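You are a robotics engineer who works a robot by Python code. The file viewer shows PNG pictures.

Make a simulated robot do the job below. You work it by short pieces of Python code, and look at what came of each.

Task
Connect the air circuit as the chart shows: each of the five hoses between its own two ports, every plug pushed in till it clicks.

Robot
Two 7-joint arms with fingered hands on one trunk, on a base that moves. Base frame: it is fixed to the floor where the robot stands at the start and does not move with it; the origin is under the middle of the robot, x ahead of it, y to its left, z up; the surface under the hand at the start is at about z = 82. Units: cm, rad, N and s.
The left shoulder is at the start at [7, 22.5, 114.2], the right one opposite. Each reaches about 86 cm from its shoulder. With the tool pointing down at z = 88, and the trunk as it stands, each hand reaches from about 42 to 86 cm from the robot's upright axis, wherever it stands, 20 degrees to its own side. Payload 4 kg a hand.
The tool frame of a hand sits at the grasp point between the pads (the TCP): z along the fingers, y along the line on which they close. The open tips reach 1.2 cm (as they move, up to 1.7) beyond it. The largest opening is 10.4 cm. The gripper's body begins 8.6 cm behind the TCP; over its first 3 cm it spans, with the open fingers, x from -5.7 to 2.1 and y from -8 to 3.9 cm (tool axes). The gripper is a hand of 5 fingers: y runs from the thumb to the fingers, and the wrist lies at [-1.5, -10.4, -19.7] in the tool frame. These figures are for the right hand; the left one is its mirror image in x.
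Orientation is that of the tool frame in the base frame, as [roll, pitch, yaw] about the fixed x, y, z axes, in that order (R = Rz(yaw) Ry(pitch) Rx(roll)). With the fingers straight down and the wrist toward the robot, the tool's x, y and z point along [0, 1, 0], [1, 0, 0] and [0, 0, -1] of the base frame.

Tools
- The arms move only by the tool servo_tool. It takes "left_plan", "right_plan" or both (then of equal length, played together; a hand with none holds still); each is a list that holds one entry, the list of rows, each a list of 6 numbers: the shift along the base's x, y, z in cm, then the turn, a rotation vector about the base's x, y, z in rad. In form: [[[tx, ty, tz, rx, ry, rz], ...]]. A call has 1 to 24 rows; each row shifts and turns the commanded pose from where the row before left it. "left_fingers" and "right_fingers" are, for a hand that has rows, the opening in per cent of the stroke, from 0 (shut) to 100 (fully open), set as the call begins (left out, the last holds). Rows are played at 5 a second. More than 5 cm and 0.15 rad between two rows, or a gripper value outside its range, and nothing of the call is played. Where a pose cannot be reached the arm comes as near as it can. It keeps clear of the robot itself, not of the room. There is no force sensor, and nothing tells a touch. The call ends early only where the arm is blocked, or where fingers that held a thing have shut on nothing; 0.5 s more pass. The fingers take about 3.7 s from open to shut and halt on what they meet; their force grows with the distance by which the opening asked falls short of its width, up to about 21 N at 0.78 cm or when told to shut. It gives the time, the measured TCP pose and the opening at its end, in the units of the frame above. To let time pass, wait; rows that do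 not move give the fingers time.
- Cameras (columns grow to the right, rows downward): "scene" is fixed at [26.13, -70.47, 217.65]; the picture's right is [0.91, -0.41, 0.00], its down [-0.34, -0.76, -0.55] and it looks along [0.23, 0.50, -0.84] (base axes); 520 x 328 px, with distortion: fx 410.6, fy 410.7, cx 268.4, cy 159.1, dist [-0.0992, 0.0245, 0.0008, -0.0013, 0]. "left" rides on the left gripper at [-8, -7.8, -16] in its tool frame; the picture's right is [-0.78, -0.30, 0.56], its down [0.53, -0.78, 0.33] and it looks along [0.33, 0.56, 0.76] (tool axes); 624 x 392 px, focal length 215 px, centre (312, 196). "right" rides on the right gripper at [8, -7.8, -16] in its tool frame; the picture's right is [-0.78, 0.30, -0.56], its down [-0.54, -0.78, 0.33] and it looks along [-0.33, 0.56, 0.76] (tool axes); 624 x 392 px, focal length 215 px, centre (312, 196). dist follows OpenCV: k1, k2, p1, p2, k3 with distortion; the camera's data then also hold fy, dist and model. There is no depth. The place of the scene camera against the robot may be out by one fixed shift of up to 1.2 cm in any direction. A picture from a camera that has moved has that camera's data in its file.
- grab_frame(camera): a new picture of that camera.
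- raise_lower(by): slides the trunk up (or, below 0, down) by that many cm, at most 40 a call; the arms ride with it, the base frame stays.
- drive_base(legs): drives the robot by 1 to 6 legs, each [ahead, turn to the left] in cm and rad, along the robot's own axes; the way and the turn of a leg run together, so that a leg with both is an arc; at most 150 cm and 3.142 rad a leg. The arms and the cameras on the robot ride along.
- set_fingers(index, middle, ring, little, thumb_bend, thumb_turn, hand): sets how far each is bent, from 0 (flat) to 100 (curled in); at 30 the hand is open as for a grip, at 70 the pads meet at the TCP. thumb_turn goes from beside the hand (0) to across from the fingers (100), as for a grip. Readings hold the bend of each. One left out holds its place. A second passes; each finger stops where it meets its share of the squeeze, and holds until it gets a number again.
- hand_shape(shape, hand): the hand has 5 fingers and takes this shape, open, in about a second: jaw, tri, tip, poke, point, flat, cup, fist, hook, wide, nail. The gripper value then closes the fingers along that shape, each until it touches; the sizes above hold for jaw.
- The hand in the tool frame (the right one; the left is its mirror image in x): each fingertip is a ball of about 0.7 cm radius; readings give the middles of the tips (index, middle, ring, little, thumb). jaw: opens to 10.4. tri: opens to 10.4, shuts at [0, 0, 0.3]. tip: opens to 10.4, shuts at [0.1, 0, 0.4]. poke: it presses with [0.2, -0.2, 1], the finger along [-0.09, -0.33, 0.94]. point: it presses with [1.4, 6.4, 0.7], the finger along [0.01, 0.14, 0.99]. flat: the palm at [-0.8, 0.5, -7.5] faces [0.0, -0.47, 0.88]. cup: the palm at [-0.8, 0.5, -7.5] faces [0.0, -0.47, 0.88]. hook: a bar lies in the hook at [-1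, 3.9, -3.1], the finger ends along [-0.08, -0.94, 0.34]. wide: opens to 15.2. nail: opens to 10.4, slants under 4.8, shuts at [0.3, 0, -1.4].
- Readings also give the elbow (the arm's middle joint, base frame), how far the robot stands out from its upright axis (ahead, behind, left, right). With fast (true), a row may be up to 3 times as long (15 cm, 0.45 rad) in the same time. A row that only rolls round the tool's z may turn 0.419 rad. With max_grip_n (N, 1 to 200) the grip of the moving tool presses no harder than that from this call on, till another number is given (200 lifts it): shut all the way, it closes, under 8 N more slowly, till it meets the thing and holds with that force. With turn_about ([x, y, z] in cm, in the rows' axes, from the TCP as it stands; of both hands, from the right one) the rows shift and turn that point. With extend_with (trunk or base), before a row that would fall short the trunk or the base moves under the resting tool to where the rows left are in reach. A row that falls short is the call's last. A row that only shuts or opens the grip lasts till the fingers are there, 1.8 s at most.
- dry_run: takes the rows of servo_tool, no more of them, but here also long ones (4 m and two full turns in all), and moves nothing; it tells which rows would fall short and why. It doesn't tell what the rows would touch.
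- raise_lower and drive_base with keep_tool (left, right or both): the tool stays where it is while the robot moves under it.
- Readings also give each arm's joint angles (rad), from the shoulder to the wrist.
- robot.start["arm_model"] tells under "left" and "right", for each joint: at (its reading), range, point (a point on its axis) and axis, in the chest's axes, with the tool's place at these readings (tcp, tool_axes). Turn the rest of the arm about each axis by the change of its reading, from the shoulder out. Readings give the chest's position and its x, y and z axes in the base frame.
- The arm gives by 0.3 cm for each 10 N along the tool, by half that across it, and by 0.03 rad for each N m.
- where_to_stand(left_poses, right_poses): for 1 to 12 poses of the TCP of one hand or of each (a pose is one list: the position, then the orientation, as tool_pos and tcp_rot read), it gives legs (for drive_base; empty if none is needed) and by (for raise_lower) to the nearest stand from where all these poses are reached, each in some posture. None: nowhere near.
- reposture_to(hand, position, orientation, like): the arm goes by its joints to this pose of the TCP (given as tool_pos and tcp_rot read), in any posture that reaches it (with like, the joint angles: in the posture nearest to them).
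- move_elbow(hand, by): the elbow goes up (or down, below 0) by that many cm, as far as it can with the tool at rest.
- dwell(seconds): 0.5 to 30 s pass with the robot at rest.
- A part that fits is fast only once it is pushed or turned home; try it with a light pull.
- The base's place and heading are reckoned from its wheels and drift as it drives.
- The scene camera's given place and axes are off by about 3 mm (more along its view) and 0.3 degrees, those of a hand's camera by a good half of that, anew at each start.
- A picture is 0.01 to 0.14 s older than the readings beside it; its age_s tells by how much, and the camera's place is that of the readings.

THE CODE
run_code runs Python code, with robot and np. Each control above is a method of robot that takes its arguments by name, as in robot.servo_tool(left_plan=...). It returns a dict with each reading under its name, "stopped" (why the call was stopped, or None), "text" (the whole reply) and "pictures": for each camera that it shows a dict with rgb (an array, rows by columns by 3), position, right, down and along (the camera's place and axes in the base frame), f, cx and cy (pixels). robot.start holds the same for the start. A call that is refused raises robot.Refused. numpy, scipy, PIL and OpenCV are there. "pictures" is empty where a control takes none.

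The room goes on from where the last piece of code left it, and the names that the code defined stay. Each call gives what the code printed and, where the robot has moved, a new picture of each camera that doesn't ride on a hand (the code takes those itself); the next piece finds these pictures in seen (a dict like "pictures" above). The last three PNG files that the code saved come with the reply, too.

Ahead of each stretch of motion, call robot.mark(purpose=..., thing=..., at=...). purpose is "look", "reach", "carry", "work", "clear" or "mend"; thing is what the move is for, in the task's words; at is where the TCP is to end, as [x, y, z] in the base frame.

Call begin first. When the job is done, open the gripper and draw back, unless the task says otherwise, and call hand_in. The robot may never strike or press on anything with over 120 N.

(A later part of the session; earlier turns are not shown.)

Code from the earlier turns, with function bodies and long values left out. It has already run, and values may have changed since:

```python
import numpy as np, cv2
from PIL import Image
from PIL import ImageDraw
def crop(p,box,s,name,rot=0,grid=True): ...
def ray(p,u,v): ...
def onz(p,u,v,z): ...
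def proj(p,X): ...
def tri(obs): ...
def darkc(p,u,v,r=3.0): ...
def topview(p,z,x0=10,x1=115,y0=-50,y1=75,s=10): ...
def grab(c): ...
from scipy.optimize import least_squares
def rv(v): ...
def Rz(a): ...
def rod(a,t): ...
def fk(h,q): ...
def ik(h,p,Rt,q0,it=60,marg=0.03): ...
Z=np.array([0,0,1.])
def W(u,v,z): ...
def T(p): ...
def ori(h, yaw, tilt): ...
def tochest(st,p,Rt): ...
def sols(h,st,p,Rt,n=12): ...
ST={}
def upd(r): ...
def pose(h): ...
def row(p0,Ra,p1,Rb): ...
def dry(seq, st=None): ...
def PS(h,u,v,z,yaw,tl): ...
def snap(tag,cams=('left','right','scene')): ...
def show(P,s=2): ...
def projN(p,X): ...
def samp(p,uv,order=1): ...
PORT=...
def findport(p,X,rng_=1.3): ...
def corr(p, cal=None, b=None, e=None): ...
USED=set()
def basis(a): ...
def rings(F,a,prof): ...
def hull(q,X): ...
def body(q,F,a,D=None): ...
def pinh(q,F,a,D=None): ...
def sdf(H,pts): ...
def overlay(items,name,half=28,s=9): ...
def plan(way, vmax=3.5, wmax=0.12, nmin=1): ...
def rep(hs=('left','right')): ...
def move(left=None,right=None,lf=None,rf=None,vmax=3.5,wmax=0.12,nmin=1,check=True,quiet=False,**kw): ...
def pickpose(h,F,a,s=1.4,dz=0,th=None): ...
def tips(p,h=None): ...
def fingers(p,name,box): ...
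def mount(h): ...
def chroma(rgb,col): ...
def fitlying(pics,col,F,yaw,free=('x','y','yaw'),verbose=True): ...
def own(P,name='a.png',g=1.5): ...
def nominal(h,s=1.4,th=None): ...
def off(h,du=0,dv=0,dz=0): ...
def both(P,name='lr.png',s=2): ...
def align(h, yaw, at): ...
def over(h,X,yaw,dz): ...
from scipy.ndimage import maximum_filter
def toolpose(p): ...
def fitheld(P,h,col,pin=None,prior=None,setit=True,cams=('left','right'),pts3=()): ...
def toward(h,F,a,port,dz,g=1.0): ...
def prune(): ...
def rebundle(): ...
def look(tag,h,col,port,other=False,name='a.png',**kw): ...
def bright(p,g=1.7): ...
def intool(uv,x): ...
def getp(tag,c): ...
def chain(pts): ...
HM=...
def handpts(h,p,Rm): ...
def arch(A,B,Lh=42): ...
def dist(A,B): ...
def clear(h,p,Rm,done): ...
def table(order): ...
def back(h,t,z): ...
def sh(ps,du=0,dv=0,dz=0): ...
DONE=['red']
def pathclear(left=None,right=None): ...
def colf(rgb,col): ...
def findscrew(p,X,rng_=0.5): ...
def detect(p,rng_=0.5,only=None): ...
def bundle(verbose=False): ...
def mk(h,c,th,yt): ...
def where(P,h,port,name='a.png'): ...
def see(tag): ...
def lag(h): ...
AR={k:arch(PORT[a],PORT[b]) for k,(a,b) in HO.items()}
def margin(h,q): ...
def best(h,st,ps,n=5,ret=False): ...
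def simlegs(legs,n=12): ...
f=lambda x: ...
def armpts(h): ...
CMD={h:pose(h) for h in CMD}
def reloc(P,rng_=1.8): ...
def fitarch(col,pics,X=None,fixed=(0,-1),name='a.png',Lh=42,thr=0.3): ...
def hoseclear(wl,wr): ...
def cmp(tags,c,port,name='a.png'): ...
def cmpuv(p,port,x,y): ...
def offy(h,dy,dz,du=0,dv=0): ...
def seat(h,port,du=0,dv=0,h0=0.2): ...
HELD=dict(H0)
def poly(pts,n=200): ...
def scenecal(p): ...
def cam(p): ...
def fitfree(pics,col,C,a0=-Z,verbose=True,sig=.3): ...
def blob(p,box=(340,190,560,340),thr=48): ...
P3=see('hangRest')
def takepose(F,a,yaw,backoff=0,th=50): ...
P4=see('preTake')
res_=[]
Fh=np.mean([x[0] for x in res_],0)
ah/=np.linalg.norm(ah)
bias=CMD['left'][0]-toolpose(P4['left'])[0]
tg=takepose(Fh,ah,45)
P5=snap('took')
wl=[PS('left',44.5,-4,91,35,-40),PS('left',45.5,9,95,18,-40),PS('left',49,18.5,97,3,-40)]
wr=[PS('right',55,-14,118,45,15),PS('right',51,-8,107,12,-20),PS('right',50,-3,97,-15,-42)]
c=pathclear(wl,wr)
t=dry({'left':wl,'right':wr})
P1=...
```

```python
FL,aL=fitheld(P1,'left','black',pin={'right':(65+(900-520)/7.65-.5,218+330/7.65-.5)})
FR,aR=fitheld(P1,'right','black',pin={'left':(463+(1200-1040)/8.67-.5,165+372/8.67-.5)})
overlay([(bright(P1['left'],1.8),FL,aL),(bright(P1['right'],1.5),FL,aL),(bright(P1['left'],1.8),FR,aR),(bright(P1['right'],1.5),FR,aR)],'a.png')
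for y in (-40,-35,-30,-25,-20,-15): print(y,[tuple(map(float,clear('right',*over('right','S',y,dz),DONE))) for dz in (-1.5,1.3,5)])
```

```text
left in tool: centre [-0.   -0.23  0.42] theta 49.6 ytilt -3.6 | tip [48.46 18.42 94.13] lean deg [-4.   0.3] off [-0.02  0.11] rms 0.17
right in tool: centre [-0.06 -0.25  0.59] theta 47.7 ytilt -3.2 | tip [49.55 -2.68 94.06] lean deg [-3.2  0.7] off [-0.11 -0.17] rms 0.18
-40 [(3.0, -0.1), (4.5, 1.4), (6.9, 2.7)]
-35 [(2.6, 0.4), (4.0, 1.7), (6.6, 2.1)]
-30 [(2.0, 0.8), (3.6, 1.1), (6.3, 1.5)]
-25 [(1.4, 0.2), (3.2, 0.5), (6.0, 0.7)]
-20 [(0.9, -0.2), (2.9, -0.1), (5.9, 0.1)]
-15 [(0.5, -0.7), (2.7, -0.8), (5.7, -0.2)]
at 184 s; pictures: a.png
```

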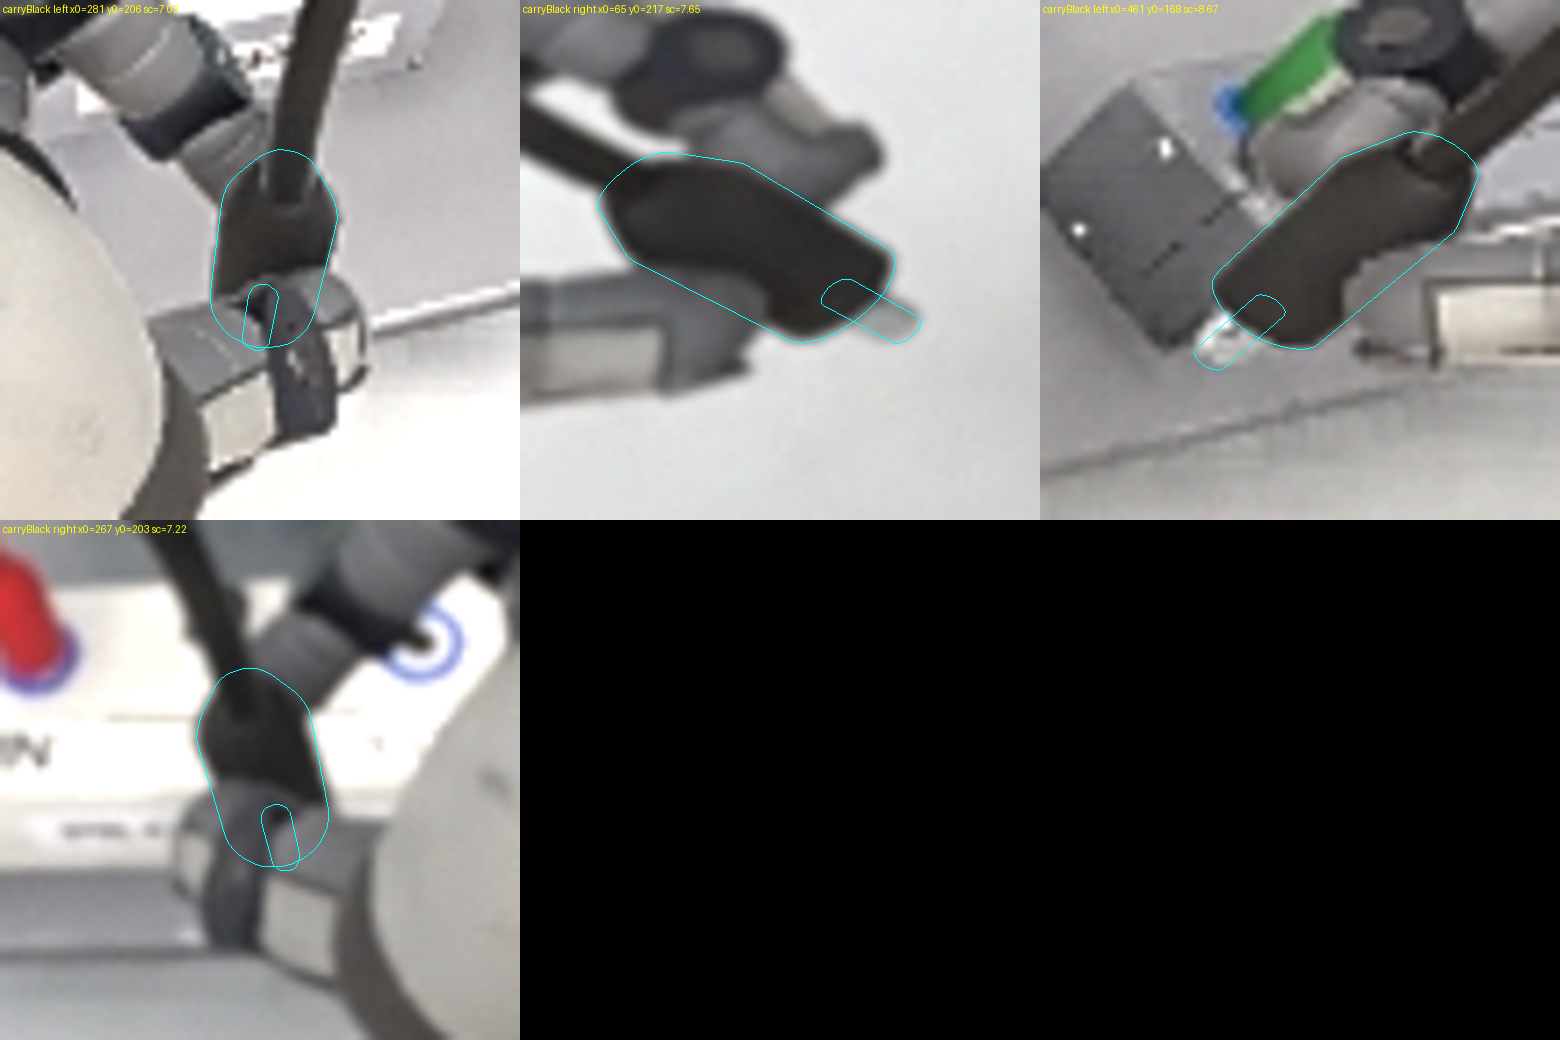

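```python
wl=[PS('left',55,20,98,-5,-40),PS('left',61,20,98,-10,-40),over('left',PORT['P']+W(.5,1,0),-10,6),over('left','P',-10,3)]
wr=[PS('right',56,-2.5,98,-25,-42),PS('right',63,-0.5,98,-31,-42),over('right','S',-32,5.5),over('right','S',-31,1.3)]
pathclear(wl,wr); hoseclear(wl,wr); t=dry({'left':wl+[over('left','P',-10,-2.3)],'right':wr+[over('right','S',-31,-2.3)]}); print(t.split('\n')[0])
def armclear(h):
    soft=np.concatenate([np.c_[AR[c],np.full(len(AR[c]),.3)] for c in DONE]); A=armpts(h)[:-len(HM)]; return dist(A,soft)
def predarm(h,way):
    cp=np.array(ST['chest position']); C=np.array(ST['chest axes']).T; q=np.array(ST[h+'_joint angles']); cur=CMD[h]; out=[]
    soft=np.concatenate([np.c_[AR[c],np.full(len(AR[c]),.3)] for c in DONE])
    for x in plan({h:way},2,.1)[h]:
        cur=(cur[0]+x[:3],rv(x[3:])@cur[1]); q,e=ik(h,C.T@(cur[0]-cp),C.T@cur[1],q,marg=0); pts=fk(h,q)[2]@C.T+cp
        out.append(dist(np.array(chain([(pts[1],7),(pts[3],5.5),(pts[5],4)])),soft))
    print(h,'arm clearance',np.round(out,1),'elbow',T(pts[3]).round(0),'q',q.round(2))
predarm('right',wr+[over('right','S',-31,-1.5)])
if t.startswith('every'):
    r=move(left=wl[:2],right=wr[:2],vmax=2.5); print(armclear('right')); predarm('right',wr[2:]+[over('right','S',-31,-1.5)])
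    P1=see('overRed'); both(P1)
```

```text
clearance {'left': array([4.7, 3.6]), 'right': array([3.7, 1.2])} hand-hand 14.0
hose clearance [7.6 6.  4.9 4.7 5.5 5.1 4.5 3.7 3. ]
every row is in reach
right arm clearance [14.2 13.5 12.8 11.7 10.5  9.2  8.1  7.   5.6  4.9  4.3  3.8  3.7  3.6] elbow [ 46. -36. 108.] q [ 0.76  0.05 -1.44  1.28 -0.23 -1.3   2.52]
rows 7 t 186.1 chest z 132.0
left T [61.   20.09 97.87] err [ 0.    0.09 -0.13] rot err [ 3. -0.  0.] w 0.71 tips [-0.1, 0.83, 0.38] [0.09, -1.41, 0.14] q [1.5, 0.85, -2.18, 1.08, -0.07, 0.8, 2.27] elb [ 28.  30. 129.]
right T [63.01 -0.64 98.16] err [ 0.01 -0.14  0.16] rot err [ 1.  5. -4.] w 0.83 tips [0.21, 0.94, 0.37] [-0.01, -1.45, 0.32] q [0.81, 0.15, -1.36, 1.67, -0.1, -1.57, 2.41] elb [ 48. -38. 110.]
7.101608841945157
right arm clearance [6.7 5.4 4.9 4.3 3.8 3.7 3.6] elbow [ 46. -36. 108.] q [ 0.76  0.05 -1.45  1.28 -0.23 -1.3   2.53]
marks seen [2, 3]
at 186 s; pictures: scene, lr.png
```

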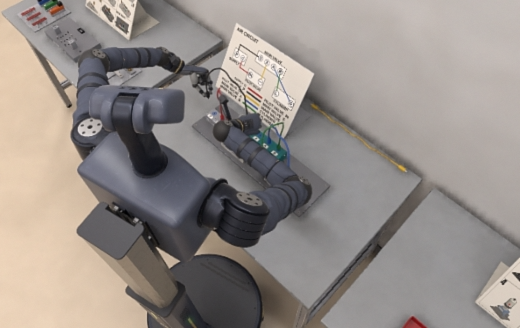

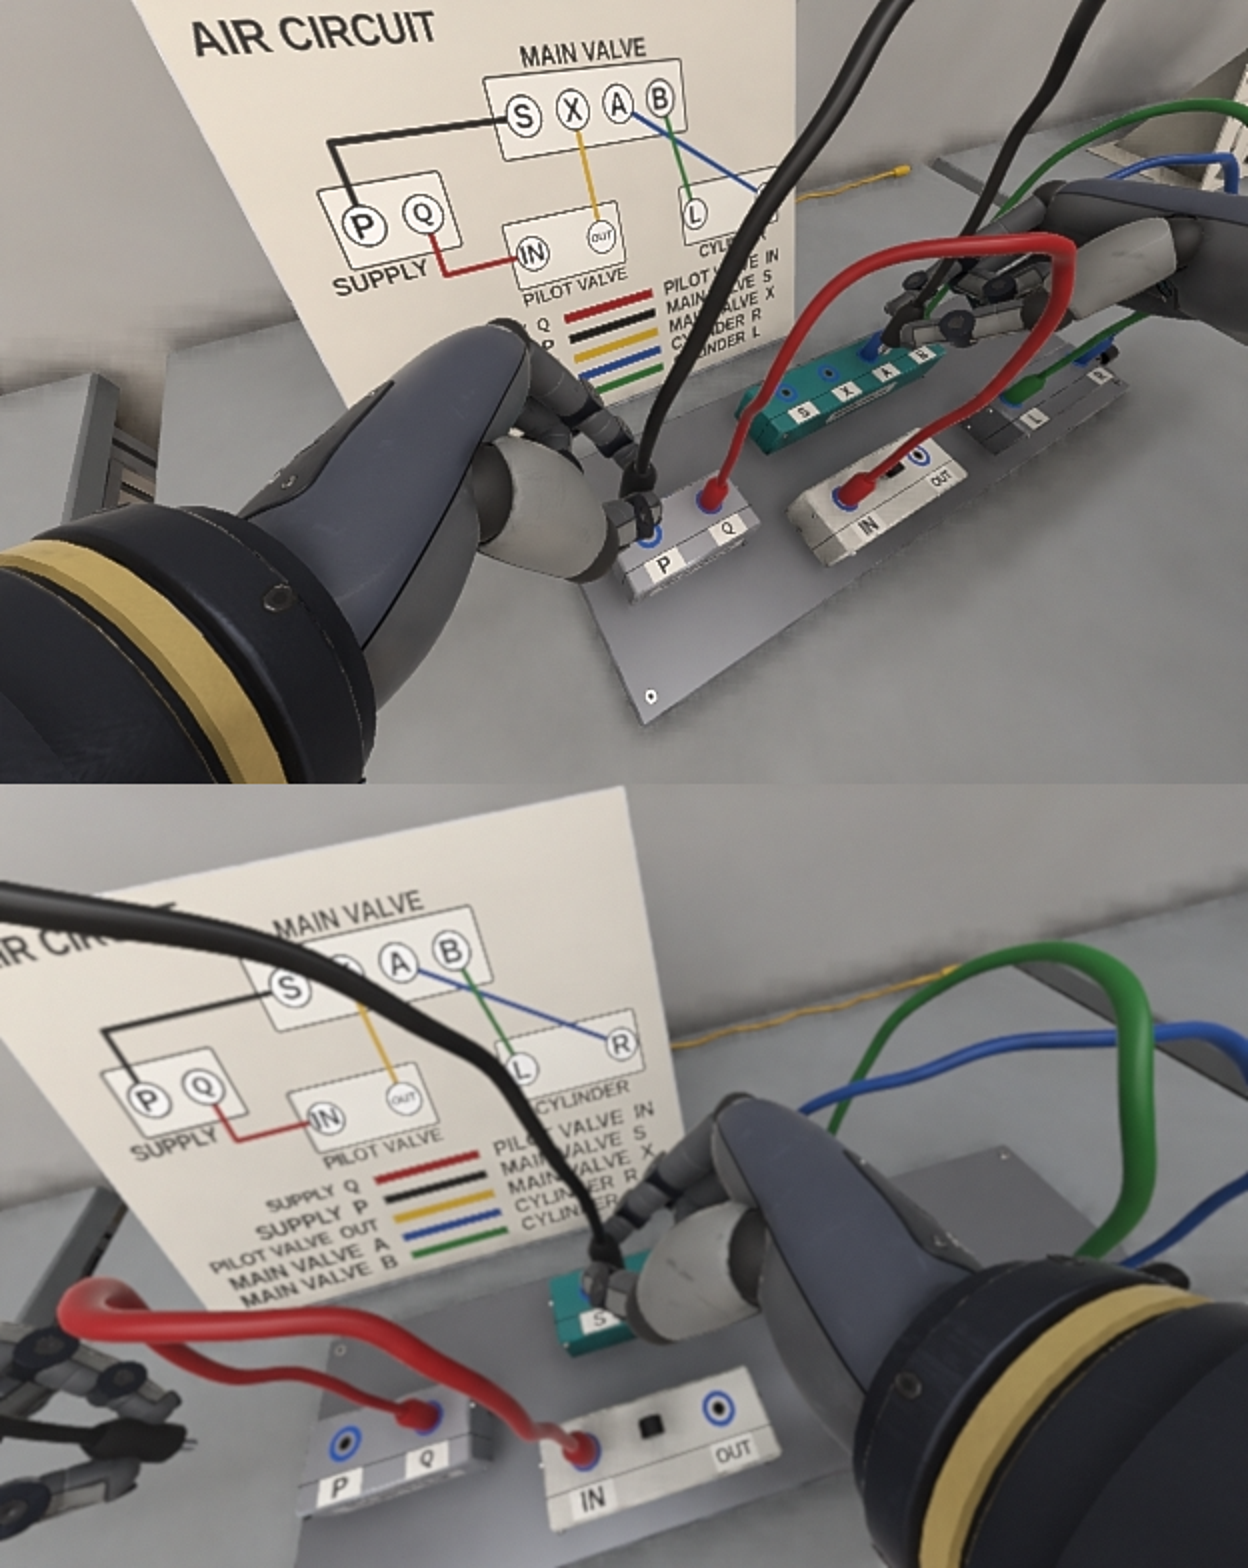

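```python
fitheld(P1,'left','black',setit=False)
wl=[over('left',PORT['P']+W(-.5,1.2,0),-9,5.5),over('left',PORT['P']+W(-1.2,.3,0),-8,3)]
r=move(left=wl,right=wr[2:],vmax=1.6); print(armclear('right'))
HB=dict(HELD)
P1,FR,aR=look('nearS','right','black','S',setit=False); both(P1); where(P1,'right','S','b.png')
```

```text
left in tool: centre [ 0.08 -0.22  0.39] theta 49.6 ytilt 0.5 | tip [60.72 19.99 94.88] lean deg [0.5 0.4] off [-0.09  0.13] rms 0.14
rows 7 t 188.0 chest z 132.15
left T [59.85 18.55 93.34] err [-0.16  0.09  0.07] rot err [ 1.  3. -1.] w 0.73 tips [-0.1, 0.83, 0.38] [-0.01, -1.46, 0.19] q [1.33, 0.87, -2.08, 1.1, 0.01, 0.7, 2.1] elb [ 26.  30. 126.]
right T [66.24  1.02 91.92] err [-0.03 -0.07  0.17] rot err [-2.  1. -2.] w 0.83 tips [0.21, 0.94, 0.37] [-0.01, -1.45, 0.32] q [0.78, 0.07, -1.42, 1.37, -0.2, -1.36, 2.48] elb [ 47. -36. 109.]
3.4228944258463985
ports seen [3, 2]
right in tool: centre [ 0.   -0.18  0.53] theta 41.6 ytilt -14.9 | tip [65.61  1.37 88.8 ] lean deg [-12.9   1. ] off [-1.04  0.39] rms 0.2
tip - port [-0.64 -0.13  1.54] face - port [-0.36 -0.15  2.71] tcp seen [66.17  0.93 91.84]
tip-port [-0.08 -0.16  1.38] lean [ 0. -0.]
at 188 s; pictures: scene, a.png, lr.png, b.png
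```

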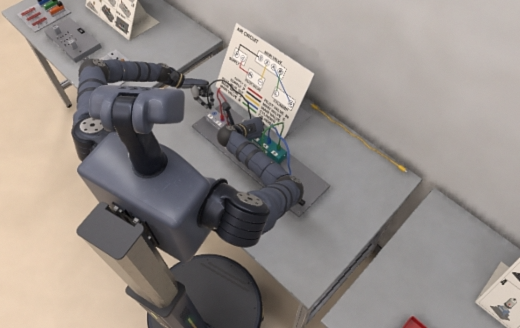

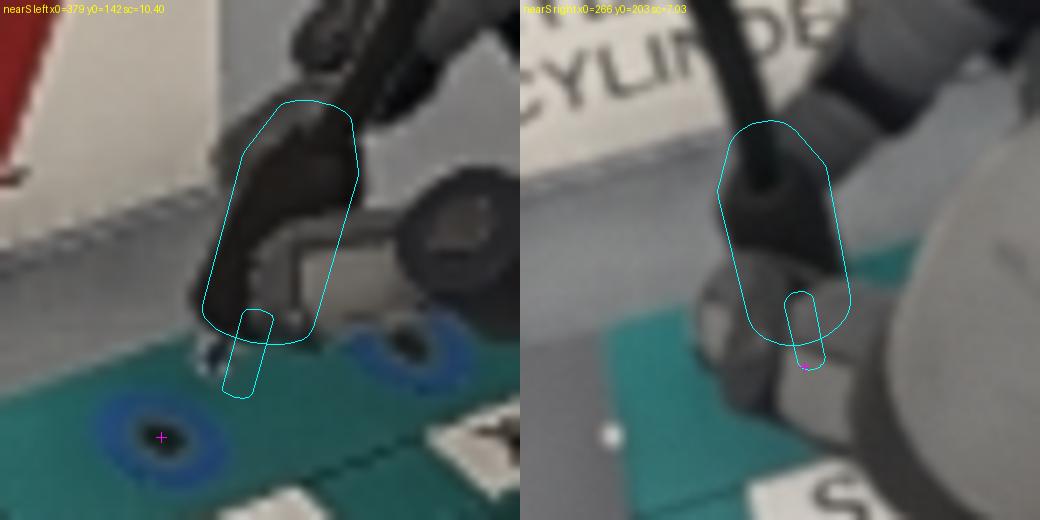

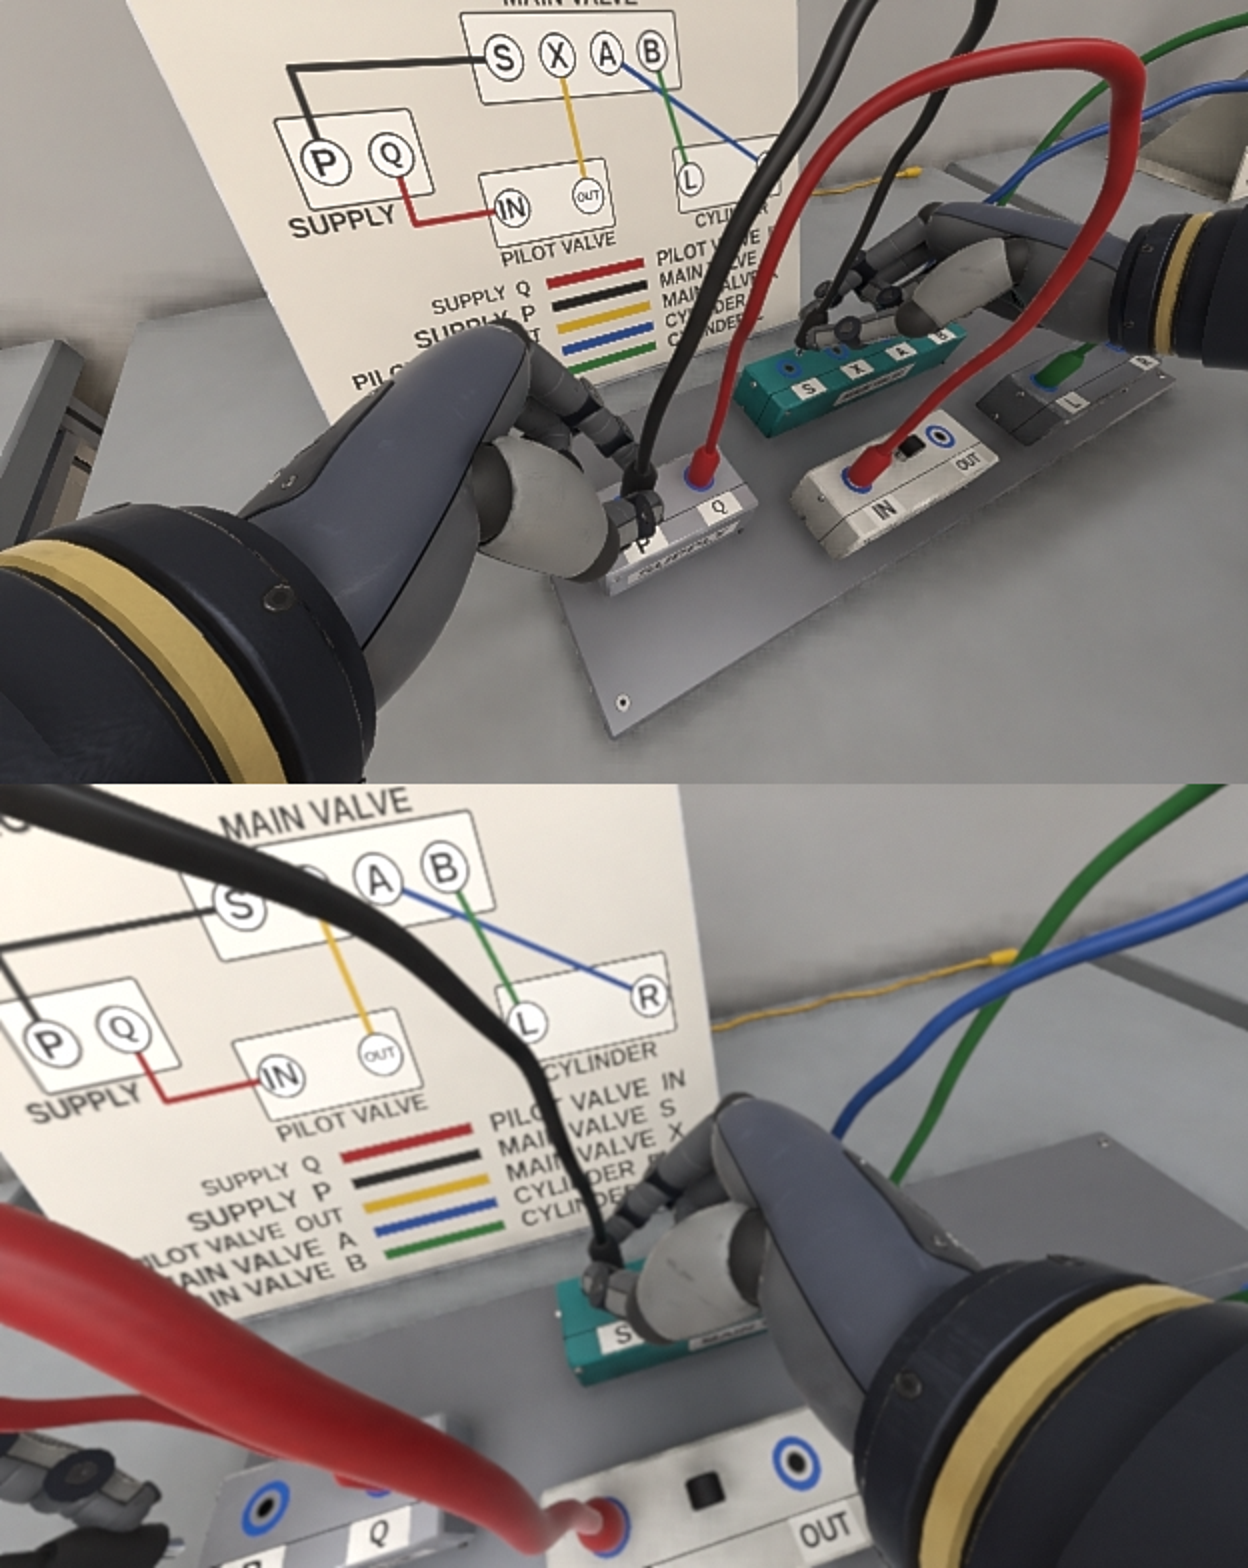

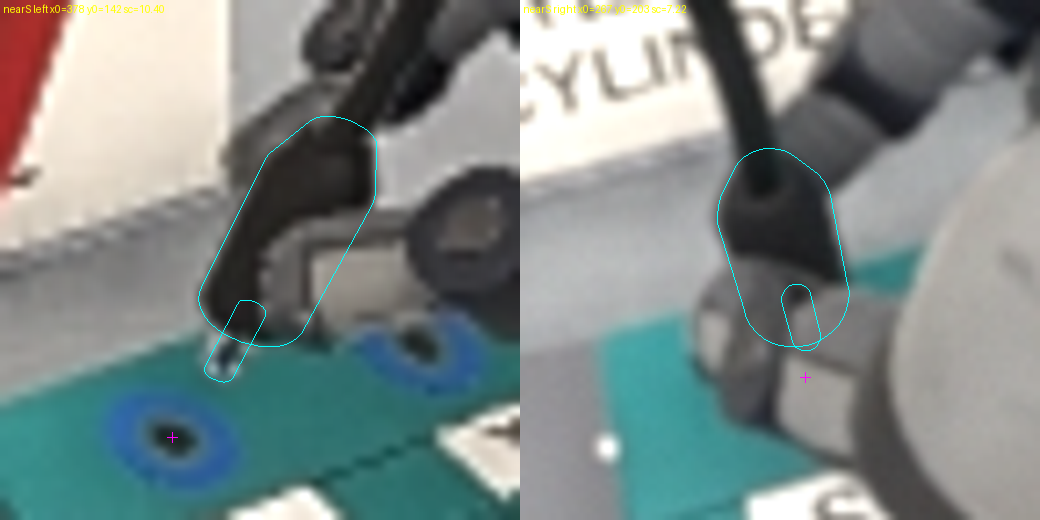

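```python
FR,aR=where(P1,'right','S','b.png')
USED.add('S')
robot.mark(purpose="work",thing="black hose plug into main valve S",at=(PORT['S']+[0,0,1.7]).round(1).tolist())
r=move(right=toward('right',FR,aR,'S',0.2,g=.6),vmax=0.6)
P1=see('nearS2'); FR,aR=where(P1,'right','S','c.png')
e=T(FR+1.2*aR-PORT['S'])
if np.hypot(*e[:2])<0.2: P1=seat('right','S',-.7*e[0],-.7*e[1],h0=e[2])
```

```text
tip-port [-0.08 -0.16  1.38] lean [ 0. -0.]
rows 3 t 189.3 chest z 132.15
right T [66.19  0.96 90.74] err [-0.16 -0.28  0.17] rot err [-2.  1. -2.] w 0.83 tips [0.21, 0.94, 0.37] [-0.01, -1.45, 0.32] q [0.77, 0.06, -1.42, 1.33, -0.22, -1.34, 2.49] elb [ 46. -36. 109.]
marks seen [2, 2]
tip-port [-0.02 -0.01  0.29] lean [ 0. -0.]
rows 5 t 191.0 chest z 132.09
right T [66.13  1.08 89.51] err [-0.23 -0.17  0.34] rot err [ 5. -0.  1.] w 0.94 tips [0.36, 1.02, 0.4] [0.12, -1.34, 0.21] q [0.75, 0.05, -1.42, 1.3, -0.24, -1.31, 2.51] elb [ 46. -36. 108.]
marks seen [2, 1]
tip-port [-0.02  0.13 -0.88] lean [0.2 0.2]
rows 4 t 192.8 chest z 132.06
right T [66.17  1.18 88.99] err [-0.03 -0.18  0.97] rot err [  6. -10.  -2.] w 0.85 tips [0.08, 1.08, 0.4] [0.31, -1.29, 0.16] q [0.76, 0.04, -1.45, 1.27, -0.24, -1.29, 2.54] elb [ 46. -36. 108.]
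marks seen [2, 1]
tip-port [-0.05  0.02 -1.49] lean [0.6 0.4]
rows 5 t 194.1 chest z 132.08
right T [66.34  1.19 89.38] err [-0.09 -0.03 -0.29] rot err [-2.  6. -2.] w 0.76 tips [0.08, 1.08, 0.4] [-0.06, -1.26, 0.22] q [0.76, 0.05, -1.43, 1.29, -0.22, -1.31, 2.51] elb [ 46. -35. 108.]
marks seen [2, 0]
at 194 s; pictures: scene, b.png, c.png, a.png
```

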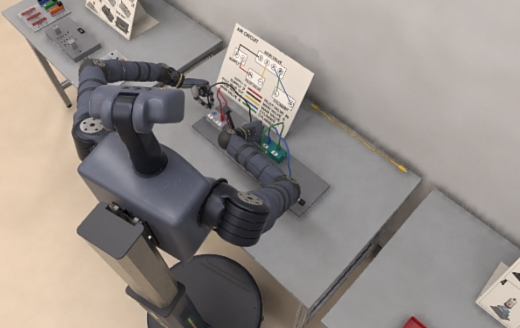

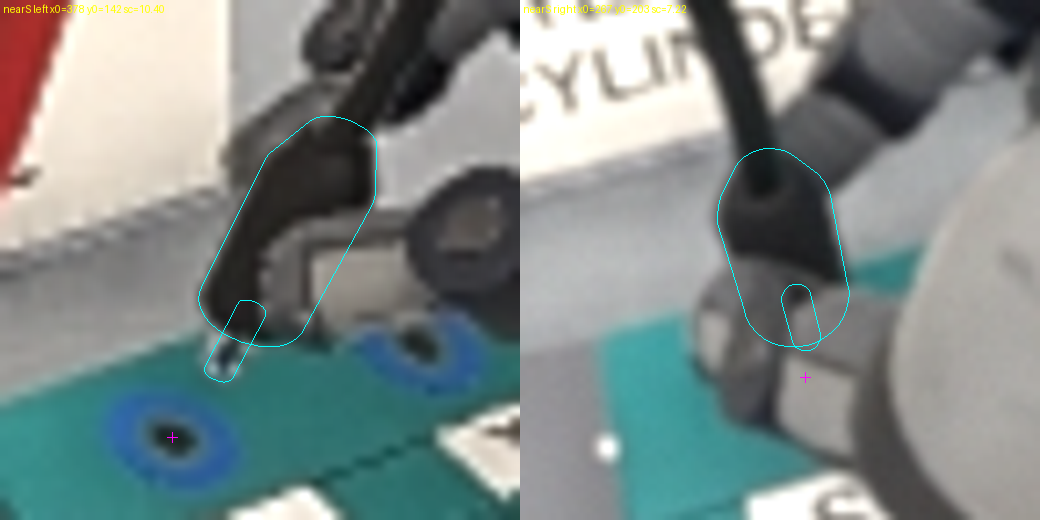

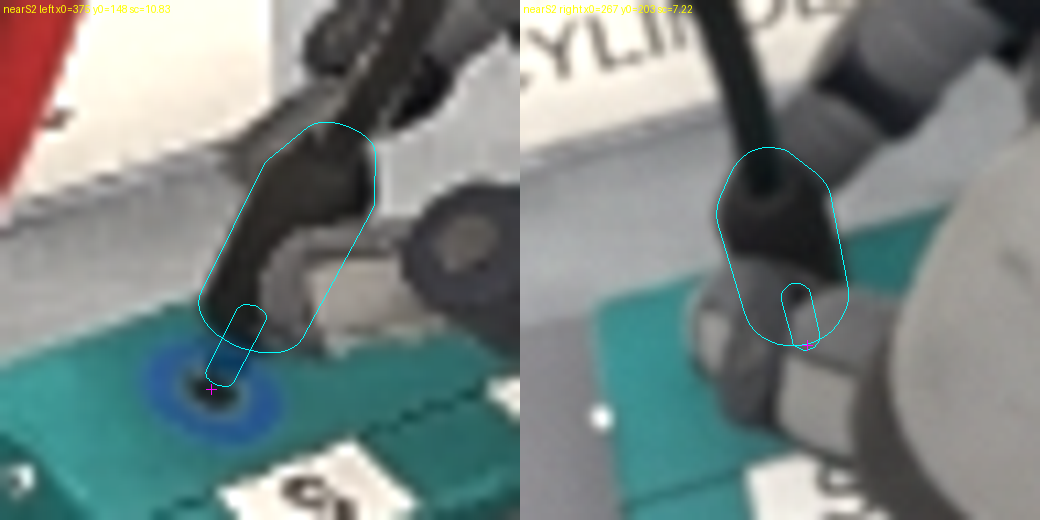

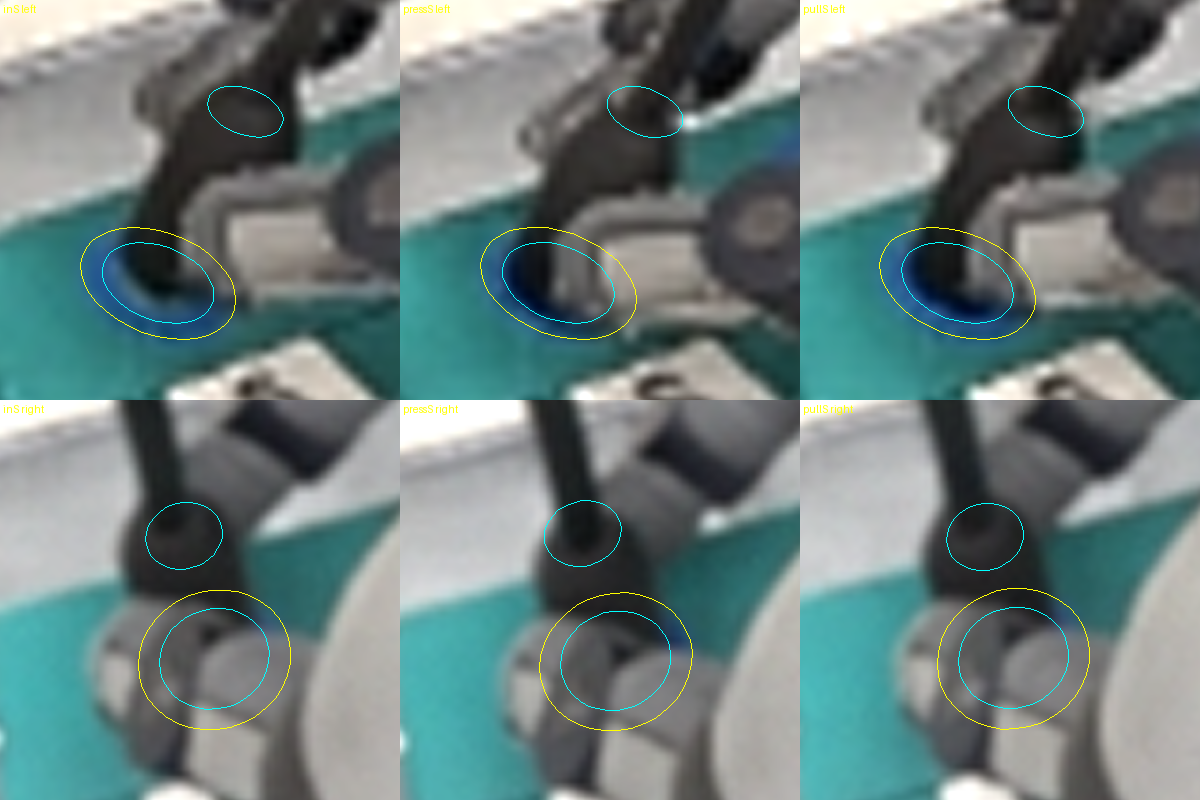

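```python
robot.mark(purpose="clear",thing="black hose plug in main valve S",at=W(59,-3,94).round(1).tolist())
r=move(right=off('right',0,0,-0.3),rf=29,quiet=True)
HELD['left']=mk('left',[.03,-.22,.41],49.6,-1.5)
wr=[off('right',-2.2,-2,2.8),PS('right',59,-3.3,94,-24,-42)]; wl=[over('left','P',-10,2.3),over('left','P',-10,1.3)]
assert pathclear(wl,wr)>0.2
robot.mark(purpose="carry",thing="black hose plug to supply P",at=wl[-1][0].round(1).tolist())
r=move(left=wl,right=wr,vmax=2.0,wmax=.1)
P1,FL,aL=look('nearP','left','black','P',setit=False); where(P1,'left','P','b.png'); cmp(['pullS','nearP'],None,'S','c.png')
```

```text
clearance {'left': array([3.9, 3.6]), 'right': array([2.6, 1. ])} hand-hand 14.9
rows 7 t 198.1 chest z 131.96
left T [61.13 18.22 91.63] err [-0.09  0.11  0.04] rot err [2. 0. 2.] w 0.75 tips [-0.1, 0.83, 0.38] [-0.07, -1.39, 0.21] q [1.31, 0.78, -2.09, 0.96, 0.0, 0.78, 2.13] elb [ 29.  29. 124.]
right T [59.1  -3.5  94.22] err [ 0.1  -0.2   0.22] rot err [ 1.  0. -2.] w 3.21 tips [0.03, 2.35, 0.41] [0.06, -2.32, 0.3] q [0.73, 0.28, -1.45, 1.8, -0.17, -1.46, 2.43] elb [ 47. -43. 108.]
ports seen [2, 1]
left in tool: centre [ 0.04 -0.22  0.42] theta 48.1 ytilt -1.0 | tip [60.91 18.08 88.64] lean deg [0.7 1.4] off [-0.07 -0.  ] rms 0.16
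tip - port [-0.06  0.17  1.39] face - port [-0.07  0.15  2.59] tcp seen [61.13 18.22 91.69]
tip-port [-0.09  0.11  1.41] lean [-0.   0.1]
at 198 s; pictures: scene, a.png, b.png, c.png
```

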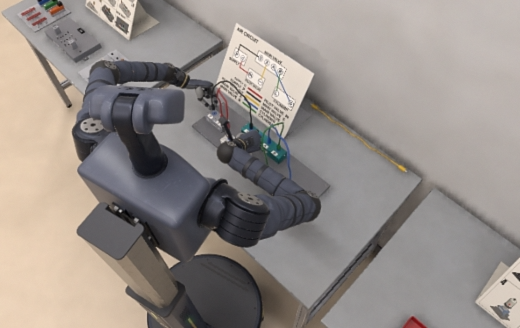

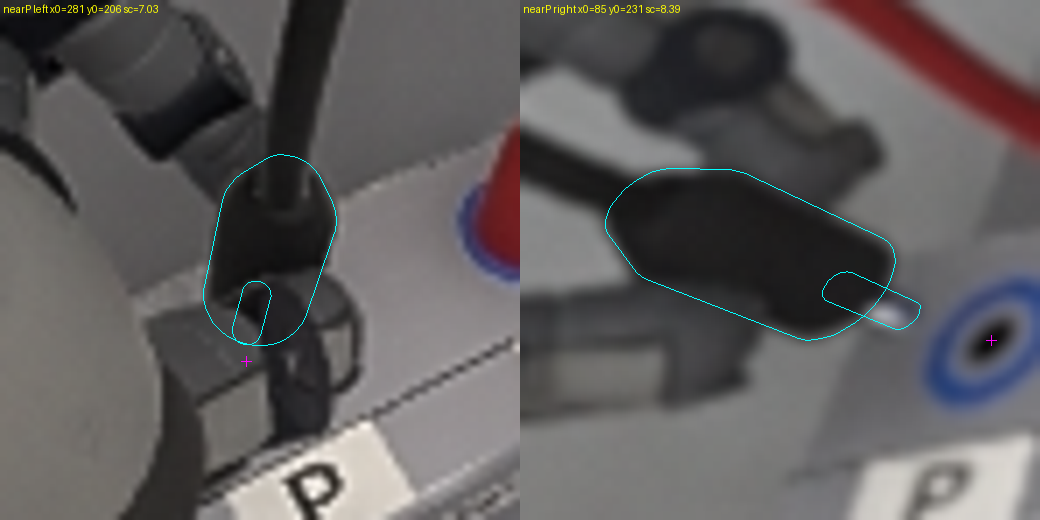

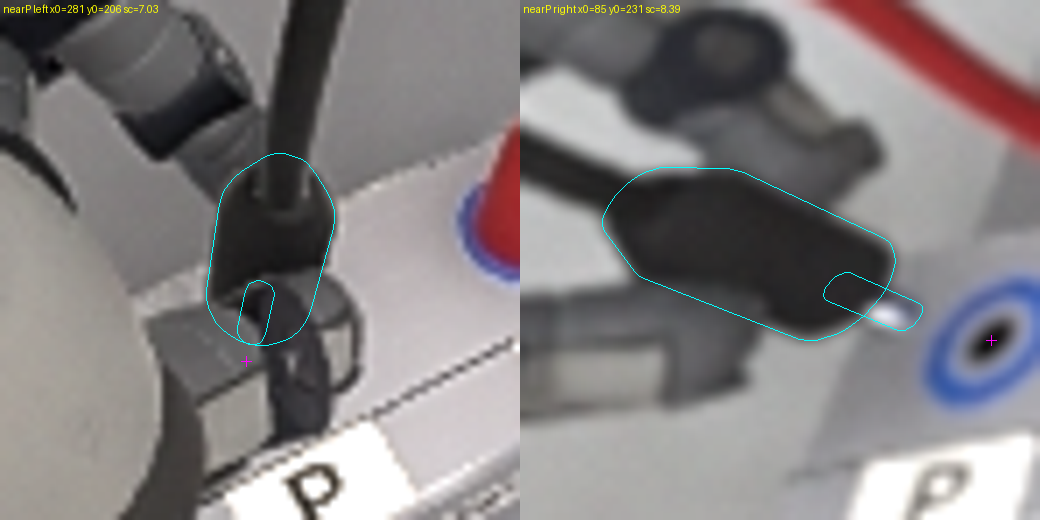

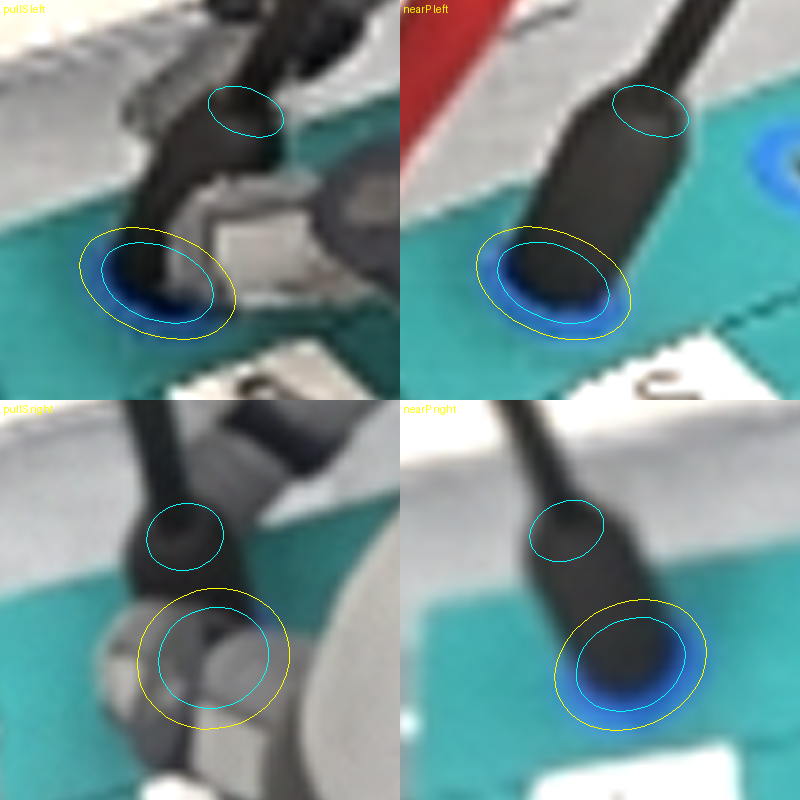

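```python
def seats(items,name='a.png',n=4,sz=380):
    out=Image.new('RGB',(sz*min(n,len(items)),sz*((len(items)+n-1)//n)))
    for i,(p,port) in enumerate(items):
        q=cam(p); ce=projN(q,PORT[port]+1.5*Z); hf=1.25*np.abs(body(q,PORT[port],-Z)-ce).max()+2; x0,y0=ce[0]-hf,ce[1]-hf; sc=sz/(2*hf)
        I=Image.fromarray(cv2.warpAffine(bright(p,1.6)['rgb'],np.array([[sc,0,-x0*sc],[0,sc,-y0*sc]]),(sz,sz),flags=cv2.INTER_CUBIC))
        dr=ImageDraw.Draw(I); tf=lambda H:[tuple(v) for v in (np.vstack([H,H[:1]])-[x0,y0])*sc]
        dr.line(tf(body(q,PORT[port],-Z)),fill=(0,255,255))
        for s_,r_ in ((3,.45),(0,1.0)): dr.line(tf(projN(q,rings(PORT[port],-Z,[(s_,r_)]))),fill=(0,255,255) if r_<1 else (255,255,0))
        dr.text((3,3),port+' '+p['tag']+' '+p['cam'],fill=(255,255,0)); out.paste(I,(sz*(i%n),sz*(i//n)))
    out.save(name)
p=getp('preTake','left')
seats([(p,k) for k in ('Q','IN','A','B','L','R')]+[(P1['left'],k) for k in ('Q','IN','S','A')]+[(P1['right'],k) for k in ('Q','S')])
```

```text
at 198 s; pictures: a.png
```

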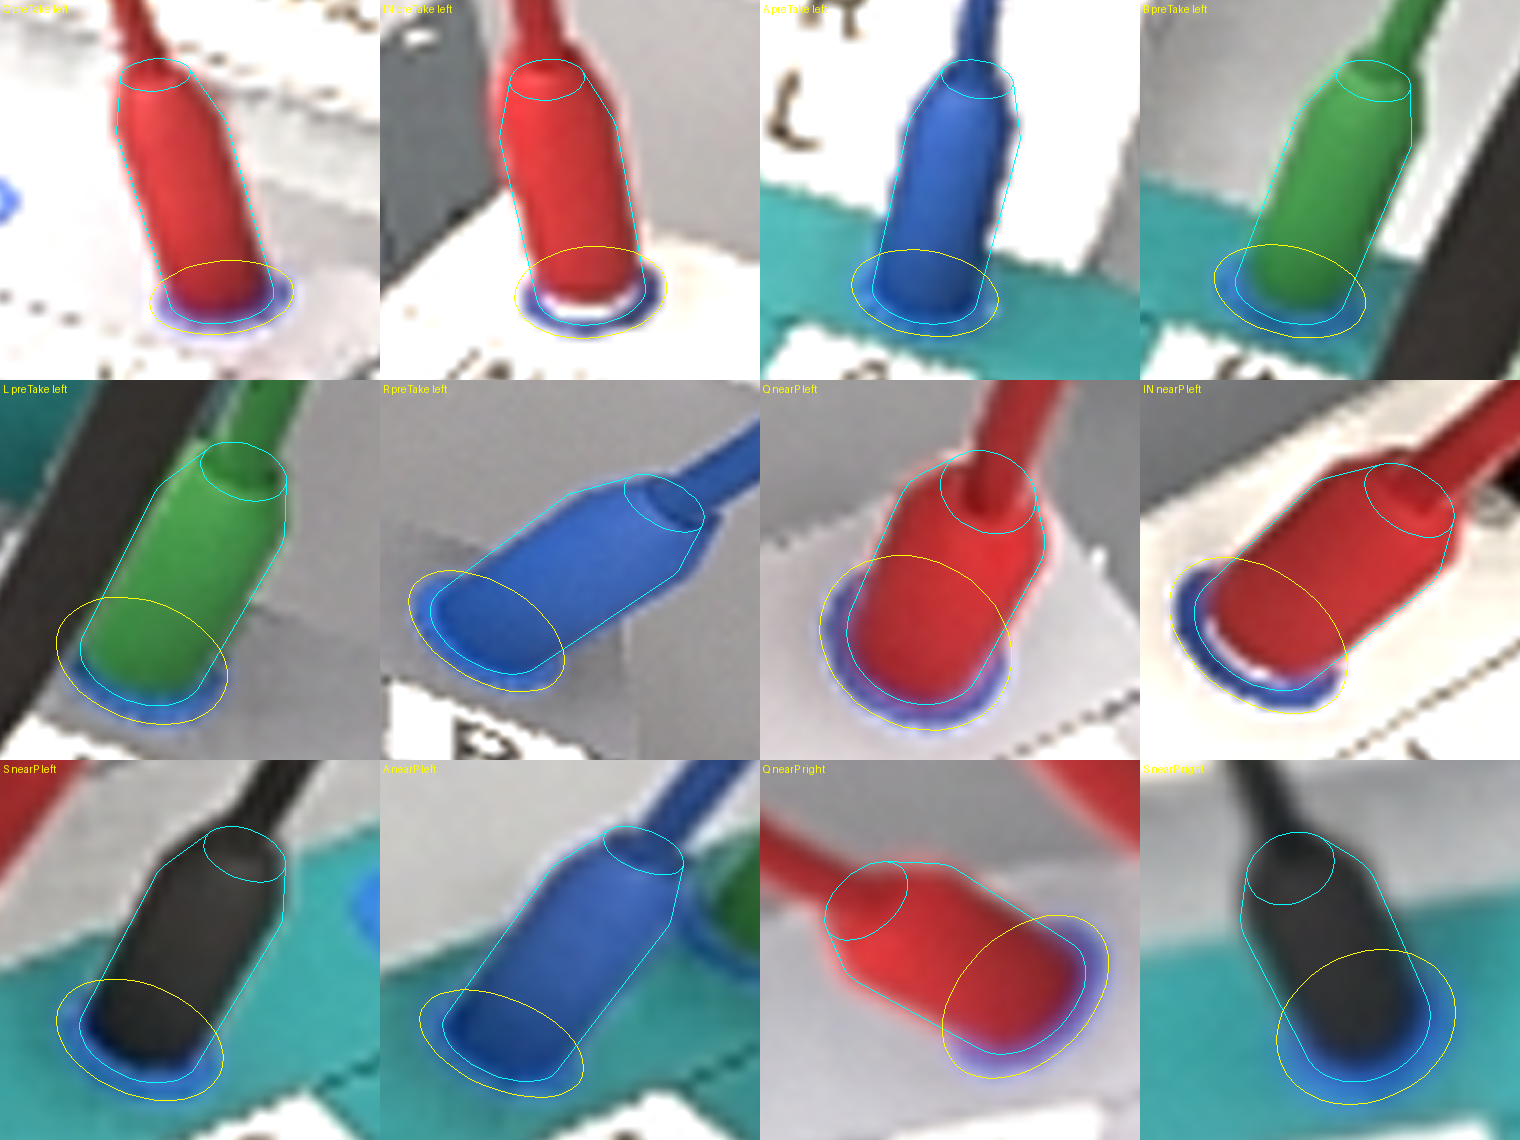

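```python
def seatfit(port,col,pics,verbose=True):
    def un(x):
        a=np.array([x[1],x[2],-1.]); a/=np.linalg.norm(a); return PORT[port]-0.6*Z-a*(0.6+x[0]),a
    data=[]; F,a=un([.1,0,0])
    for p in pics:
        if len(p.get('obs',{}))<2: continue
        q=cam(p); dv=F-q['position']
        if dv@q['along']<8 or -dv[2]/np.linalg.norm(dv)>0.8: continue
        H=body(q,F,a)
        if H.min()<8 or H[:,0].max()>615 or H[:,1].max()>383: continue
        lo=(H.min(0)-6).astype(int); hi=(H.max(0)+6).astype(int); ys,xs=np.mgrid[lo[1]:hi[1]+1,lo[0]:hi[0]+1]; pts=np.stack([xs.ravel(),ys.ravel()],1); d=sdf(H,pts)
        k=(np.abs(d)<3.5)&(sdf(hull(q,rings(PORT[port],-Z,[(0,1.05)])),pts)>1.5)&(sdf(hull(q,rings(F,a,[(3,.3),(5,.4)])),pts)>0.8)
        if col!='black':
            cf=colf(p['rgb'],col); fg0=np.median(cf[pts[:,1],pts[:,0]][d<-1.5])
            if fg0<20 or (cf[pts[:,1],pts[:,0]][d<-1.5]<.4*fg0).mean()>.05 or (cf[pts[:,1],pts[:,0]][k&(d>2.5)]>.5*fg0).mean()>.1: continue
            al=np.clip(cf/np.maximum(maximum_filter(cf,5),.55*fg0),0,1)[pts[:,1],pts[:,0]]
        else:
            g=p['rgb'].astype(float).mean(2); gi=g[pts[:,1],pts[:,0]]; fg=np.median(gi[d<-1.5])
            if fg>50 or gi[d<-1.5].std()>8: continue
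            bg=np.maximum(maximum_filter(g,5),fg+30); al=np.clip((bg-g)/(bg-fg),0,1)[pts[:,1],pts[:,0]]
        data.append((p['tag']+p['cam'][0],q,pts[k],al[k]))
    def res(x):
        F,a=un(x); return np.r_[np.concatenate([1/(1+np.exp(np.clip((sdf(body(q,F,a),pts)+x[3+(t[-1]=='r')])/.8*1.7,-30,30)))-al for t,q,pts,al in data]),x[1:3]*5,x[3:]*.5]
    o=least_squares(res,[.1,0,0,0,0],loss='soft_l1',f_scale=.3)
    print(port,'height',o.x[0].round(2),'lean',np.degrees(o.x[1:3]).round(1),'off',o.x[3:].round(2),[t for t,*_ in data]); return o.x
def tagged(ts): return [getp(t,c) for t in ts for c in ('left','right')]
late=['hoverBlack','liftBlack','hangRest','preTake','carryBlack','overRed','nearS','nearP']
for k,col,ts in [('Q','red',['carryGreen','st2','nearB','nearL']),('IN','red',['carryGreen','st2','nearB','nearL']),('A','blue',['nearR','carryGreen','st2','nearB','nearL']),('R','blue',['carryGreen','st2','nearB','nearL']),('B','green',['nearL']),('L','green',[])]:
    seatfit(k,col,tagged(ts+late))
```

```text
Q height 0.08 lean [ 0.7 -0.8] off [0.06 0.12] ['carryGreenl', 'carryGreenr', 'st2l', 'st2r', 'hoverBlackl', 'liftBlackl', 'hangRestl', 'preTakel', 'carryBlackl', 'carryBlackr']
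IN height 0.36 lean [ 0.1 -0.3] off [0.04 0.38] ['carryGreenl', 'carryGreenr', 'st2r', 'nearBr', 'nearLl', 'nearLr', 'hangRestl', 'preTakel', 'carryBlackl', 'overRedl', 'nearSl', 'nearPl']
A height 0.12 lean [ 1.8 -0.7] off [0.25 0.42] ['nearRl', 'nearRr', 'carryGreenl', 'carryGreenr', 'st2l', 'nearBl', 'nearLl', 'nearLr', 'hoverBlackl', 'liftBlackl', 'hangRestl', 'preTakel', 'nearPl']
R height 0.08 lean [-0.8  1.8] off [-0.09 -0.16] ['carryGreenl', 'carryGreenr', 'st2l', 'hoverBlackl', 'liftBlackl', 'hangRestl', 'preTakel', 'carryBlackr']
B height 0.26 lean [0.7 0.7] off [0.21 0.  ] ['nearLl', 'hoverBlackl', 'liftBlackl', 'hangRestl', 'preTakel', 'carryBlackl', 'nearPl']
L height 0.15 lean [ 0.7 -0.8] off [0.22 0.  ] ['hoverBlackl', 'liftBlackl', 'hangRestl', 'preTakel', 'overRedl', 'nearSl']
at 198 s; pictures: none, as the robot has not moved
```

```python
def seat(h,port,du=0,dv=0,h0=0.2):
    move(**{h:[off(h,du,dv,-0.15),off(h,du,dv,-1.1-h0)]},vmax=0.4)
    P=see('in'+port); where(P,h,port)
    if lag(h)>0.55: print('resists early'); cmp(['in'+port],None,port,'b.png'); return P
    move(**{h:offy(h,-0.2,-1.15)},vmax=0.4)
    P=see('press'+port); F,a=where(P,h,port)
    if (F+1.2*a-PORT[port])[2]>-1.25 or lag(h)>1.08: print('not deep'); cmp(['in'+port,'press'+port],None,port,'b.png'); return P
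    HOME[h]=CMD[h]
    move(**{h:offy(h,0.25,min(1.5,lag(h)+0.6))},vmax=0.45)
    P=see('pull'+port); cmp(['in'+port,'press'+port,'pull'+port],None,port,'a.png'); return P
HOME={}
HELD['left']=mk('left',[.035,-.23,.415],49,-1.6)
FL,aL=where(P1,'left','P','a.png')
USED.add('P')
robot.mark(purpose="work",thing="black hose plug into supply P",at=(PORT['P']+[0,0,1.6]).round(1).tolist())
r=move(left=toward('left',FL,aL,'P',0.2,g=.6),vmax=0.6)
P1=see('nearP2'); FL,aL=where(P1,'left','P','c.png')
e=T(FL+1.2*aL-PORT['P'])
if np.hypot(*e[:2])<0.2: P1=seat('left','P',-.7*e[0],-.7*e[1],h0=e[2])
```

```text
tip-port [-0.1   0.14  1.4 ] lean [-0.   0.7]
rows 4 t 199.4 chest z 131.96
left T [61.34 18.04 90.41] err [0.02 0.06 0.02] rot err [-3.  1.  1.] w 0.75 tips [-0.1, 0.83, 0.38] [-0.07, -1.39, 0.21] q [1.26, 0.74, -2.07, 0.9, 0.02, 0.81, 2.11] elb [ 29.  28. 123.]
marks seen [2, 0]
tip-port [0.09 0.01 0.16] lean [-0.2  0.1]
rows 5 t 200.8 chest z 131.96
left T [61.37 18.01 89.47] err [0.11 0.03 0.34] rot err [-5. -1.  3.] w 0.73 tips [-0.1, 0.83, 0.38] [-0.13, -1.45, 0.28] q [1.23, 0.73, -2.05, 0.86, 0.03, 0.82, 2.09] elb [ 30.  27. 122.]
marks seen [2, 1]
tip-port [ 0.1   0.   -0.73] lean [0.1 0.1]
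rows 4 t 202.1 chest z 132.03
left T [61.32 18.22 88.69] err [0.26 0.21 0.71] rot err [-5. -7.  5.] w 0.76 tips [-0.1, 0.83, 0.38] [-0.29, -1.41, 0.24] q [1.2, 0.71, -2.04, 0.81, 0.04, 0.84, 2.07] elb [ 30.  27. 121.]
marks seen [2, 0]
tip-port [ 0.04  0.04 -1.39] lean [ 0.3 -0.2]
rows 4 t 203.2 chest z 131.93
left T [61.19 17.98 89.  ] err [-0.12  0.02 -0.29] rot err [1. 5. 2.] w 0.75 tips [-0.1, 0.83, 0.38] [0.08, -1.37, 0.23] q [1.22, 0.73, -2.05, 0.86, 0.03, 0.82, 2.09] elb [ 30.  27. 122.]
marks seen [2, 0]
at 203 s; pictures: scene, c.png, a.png
```

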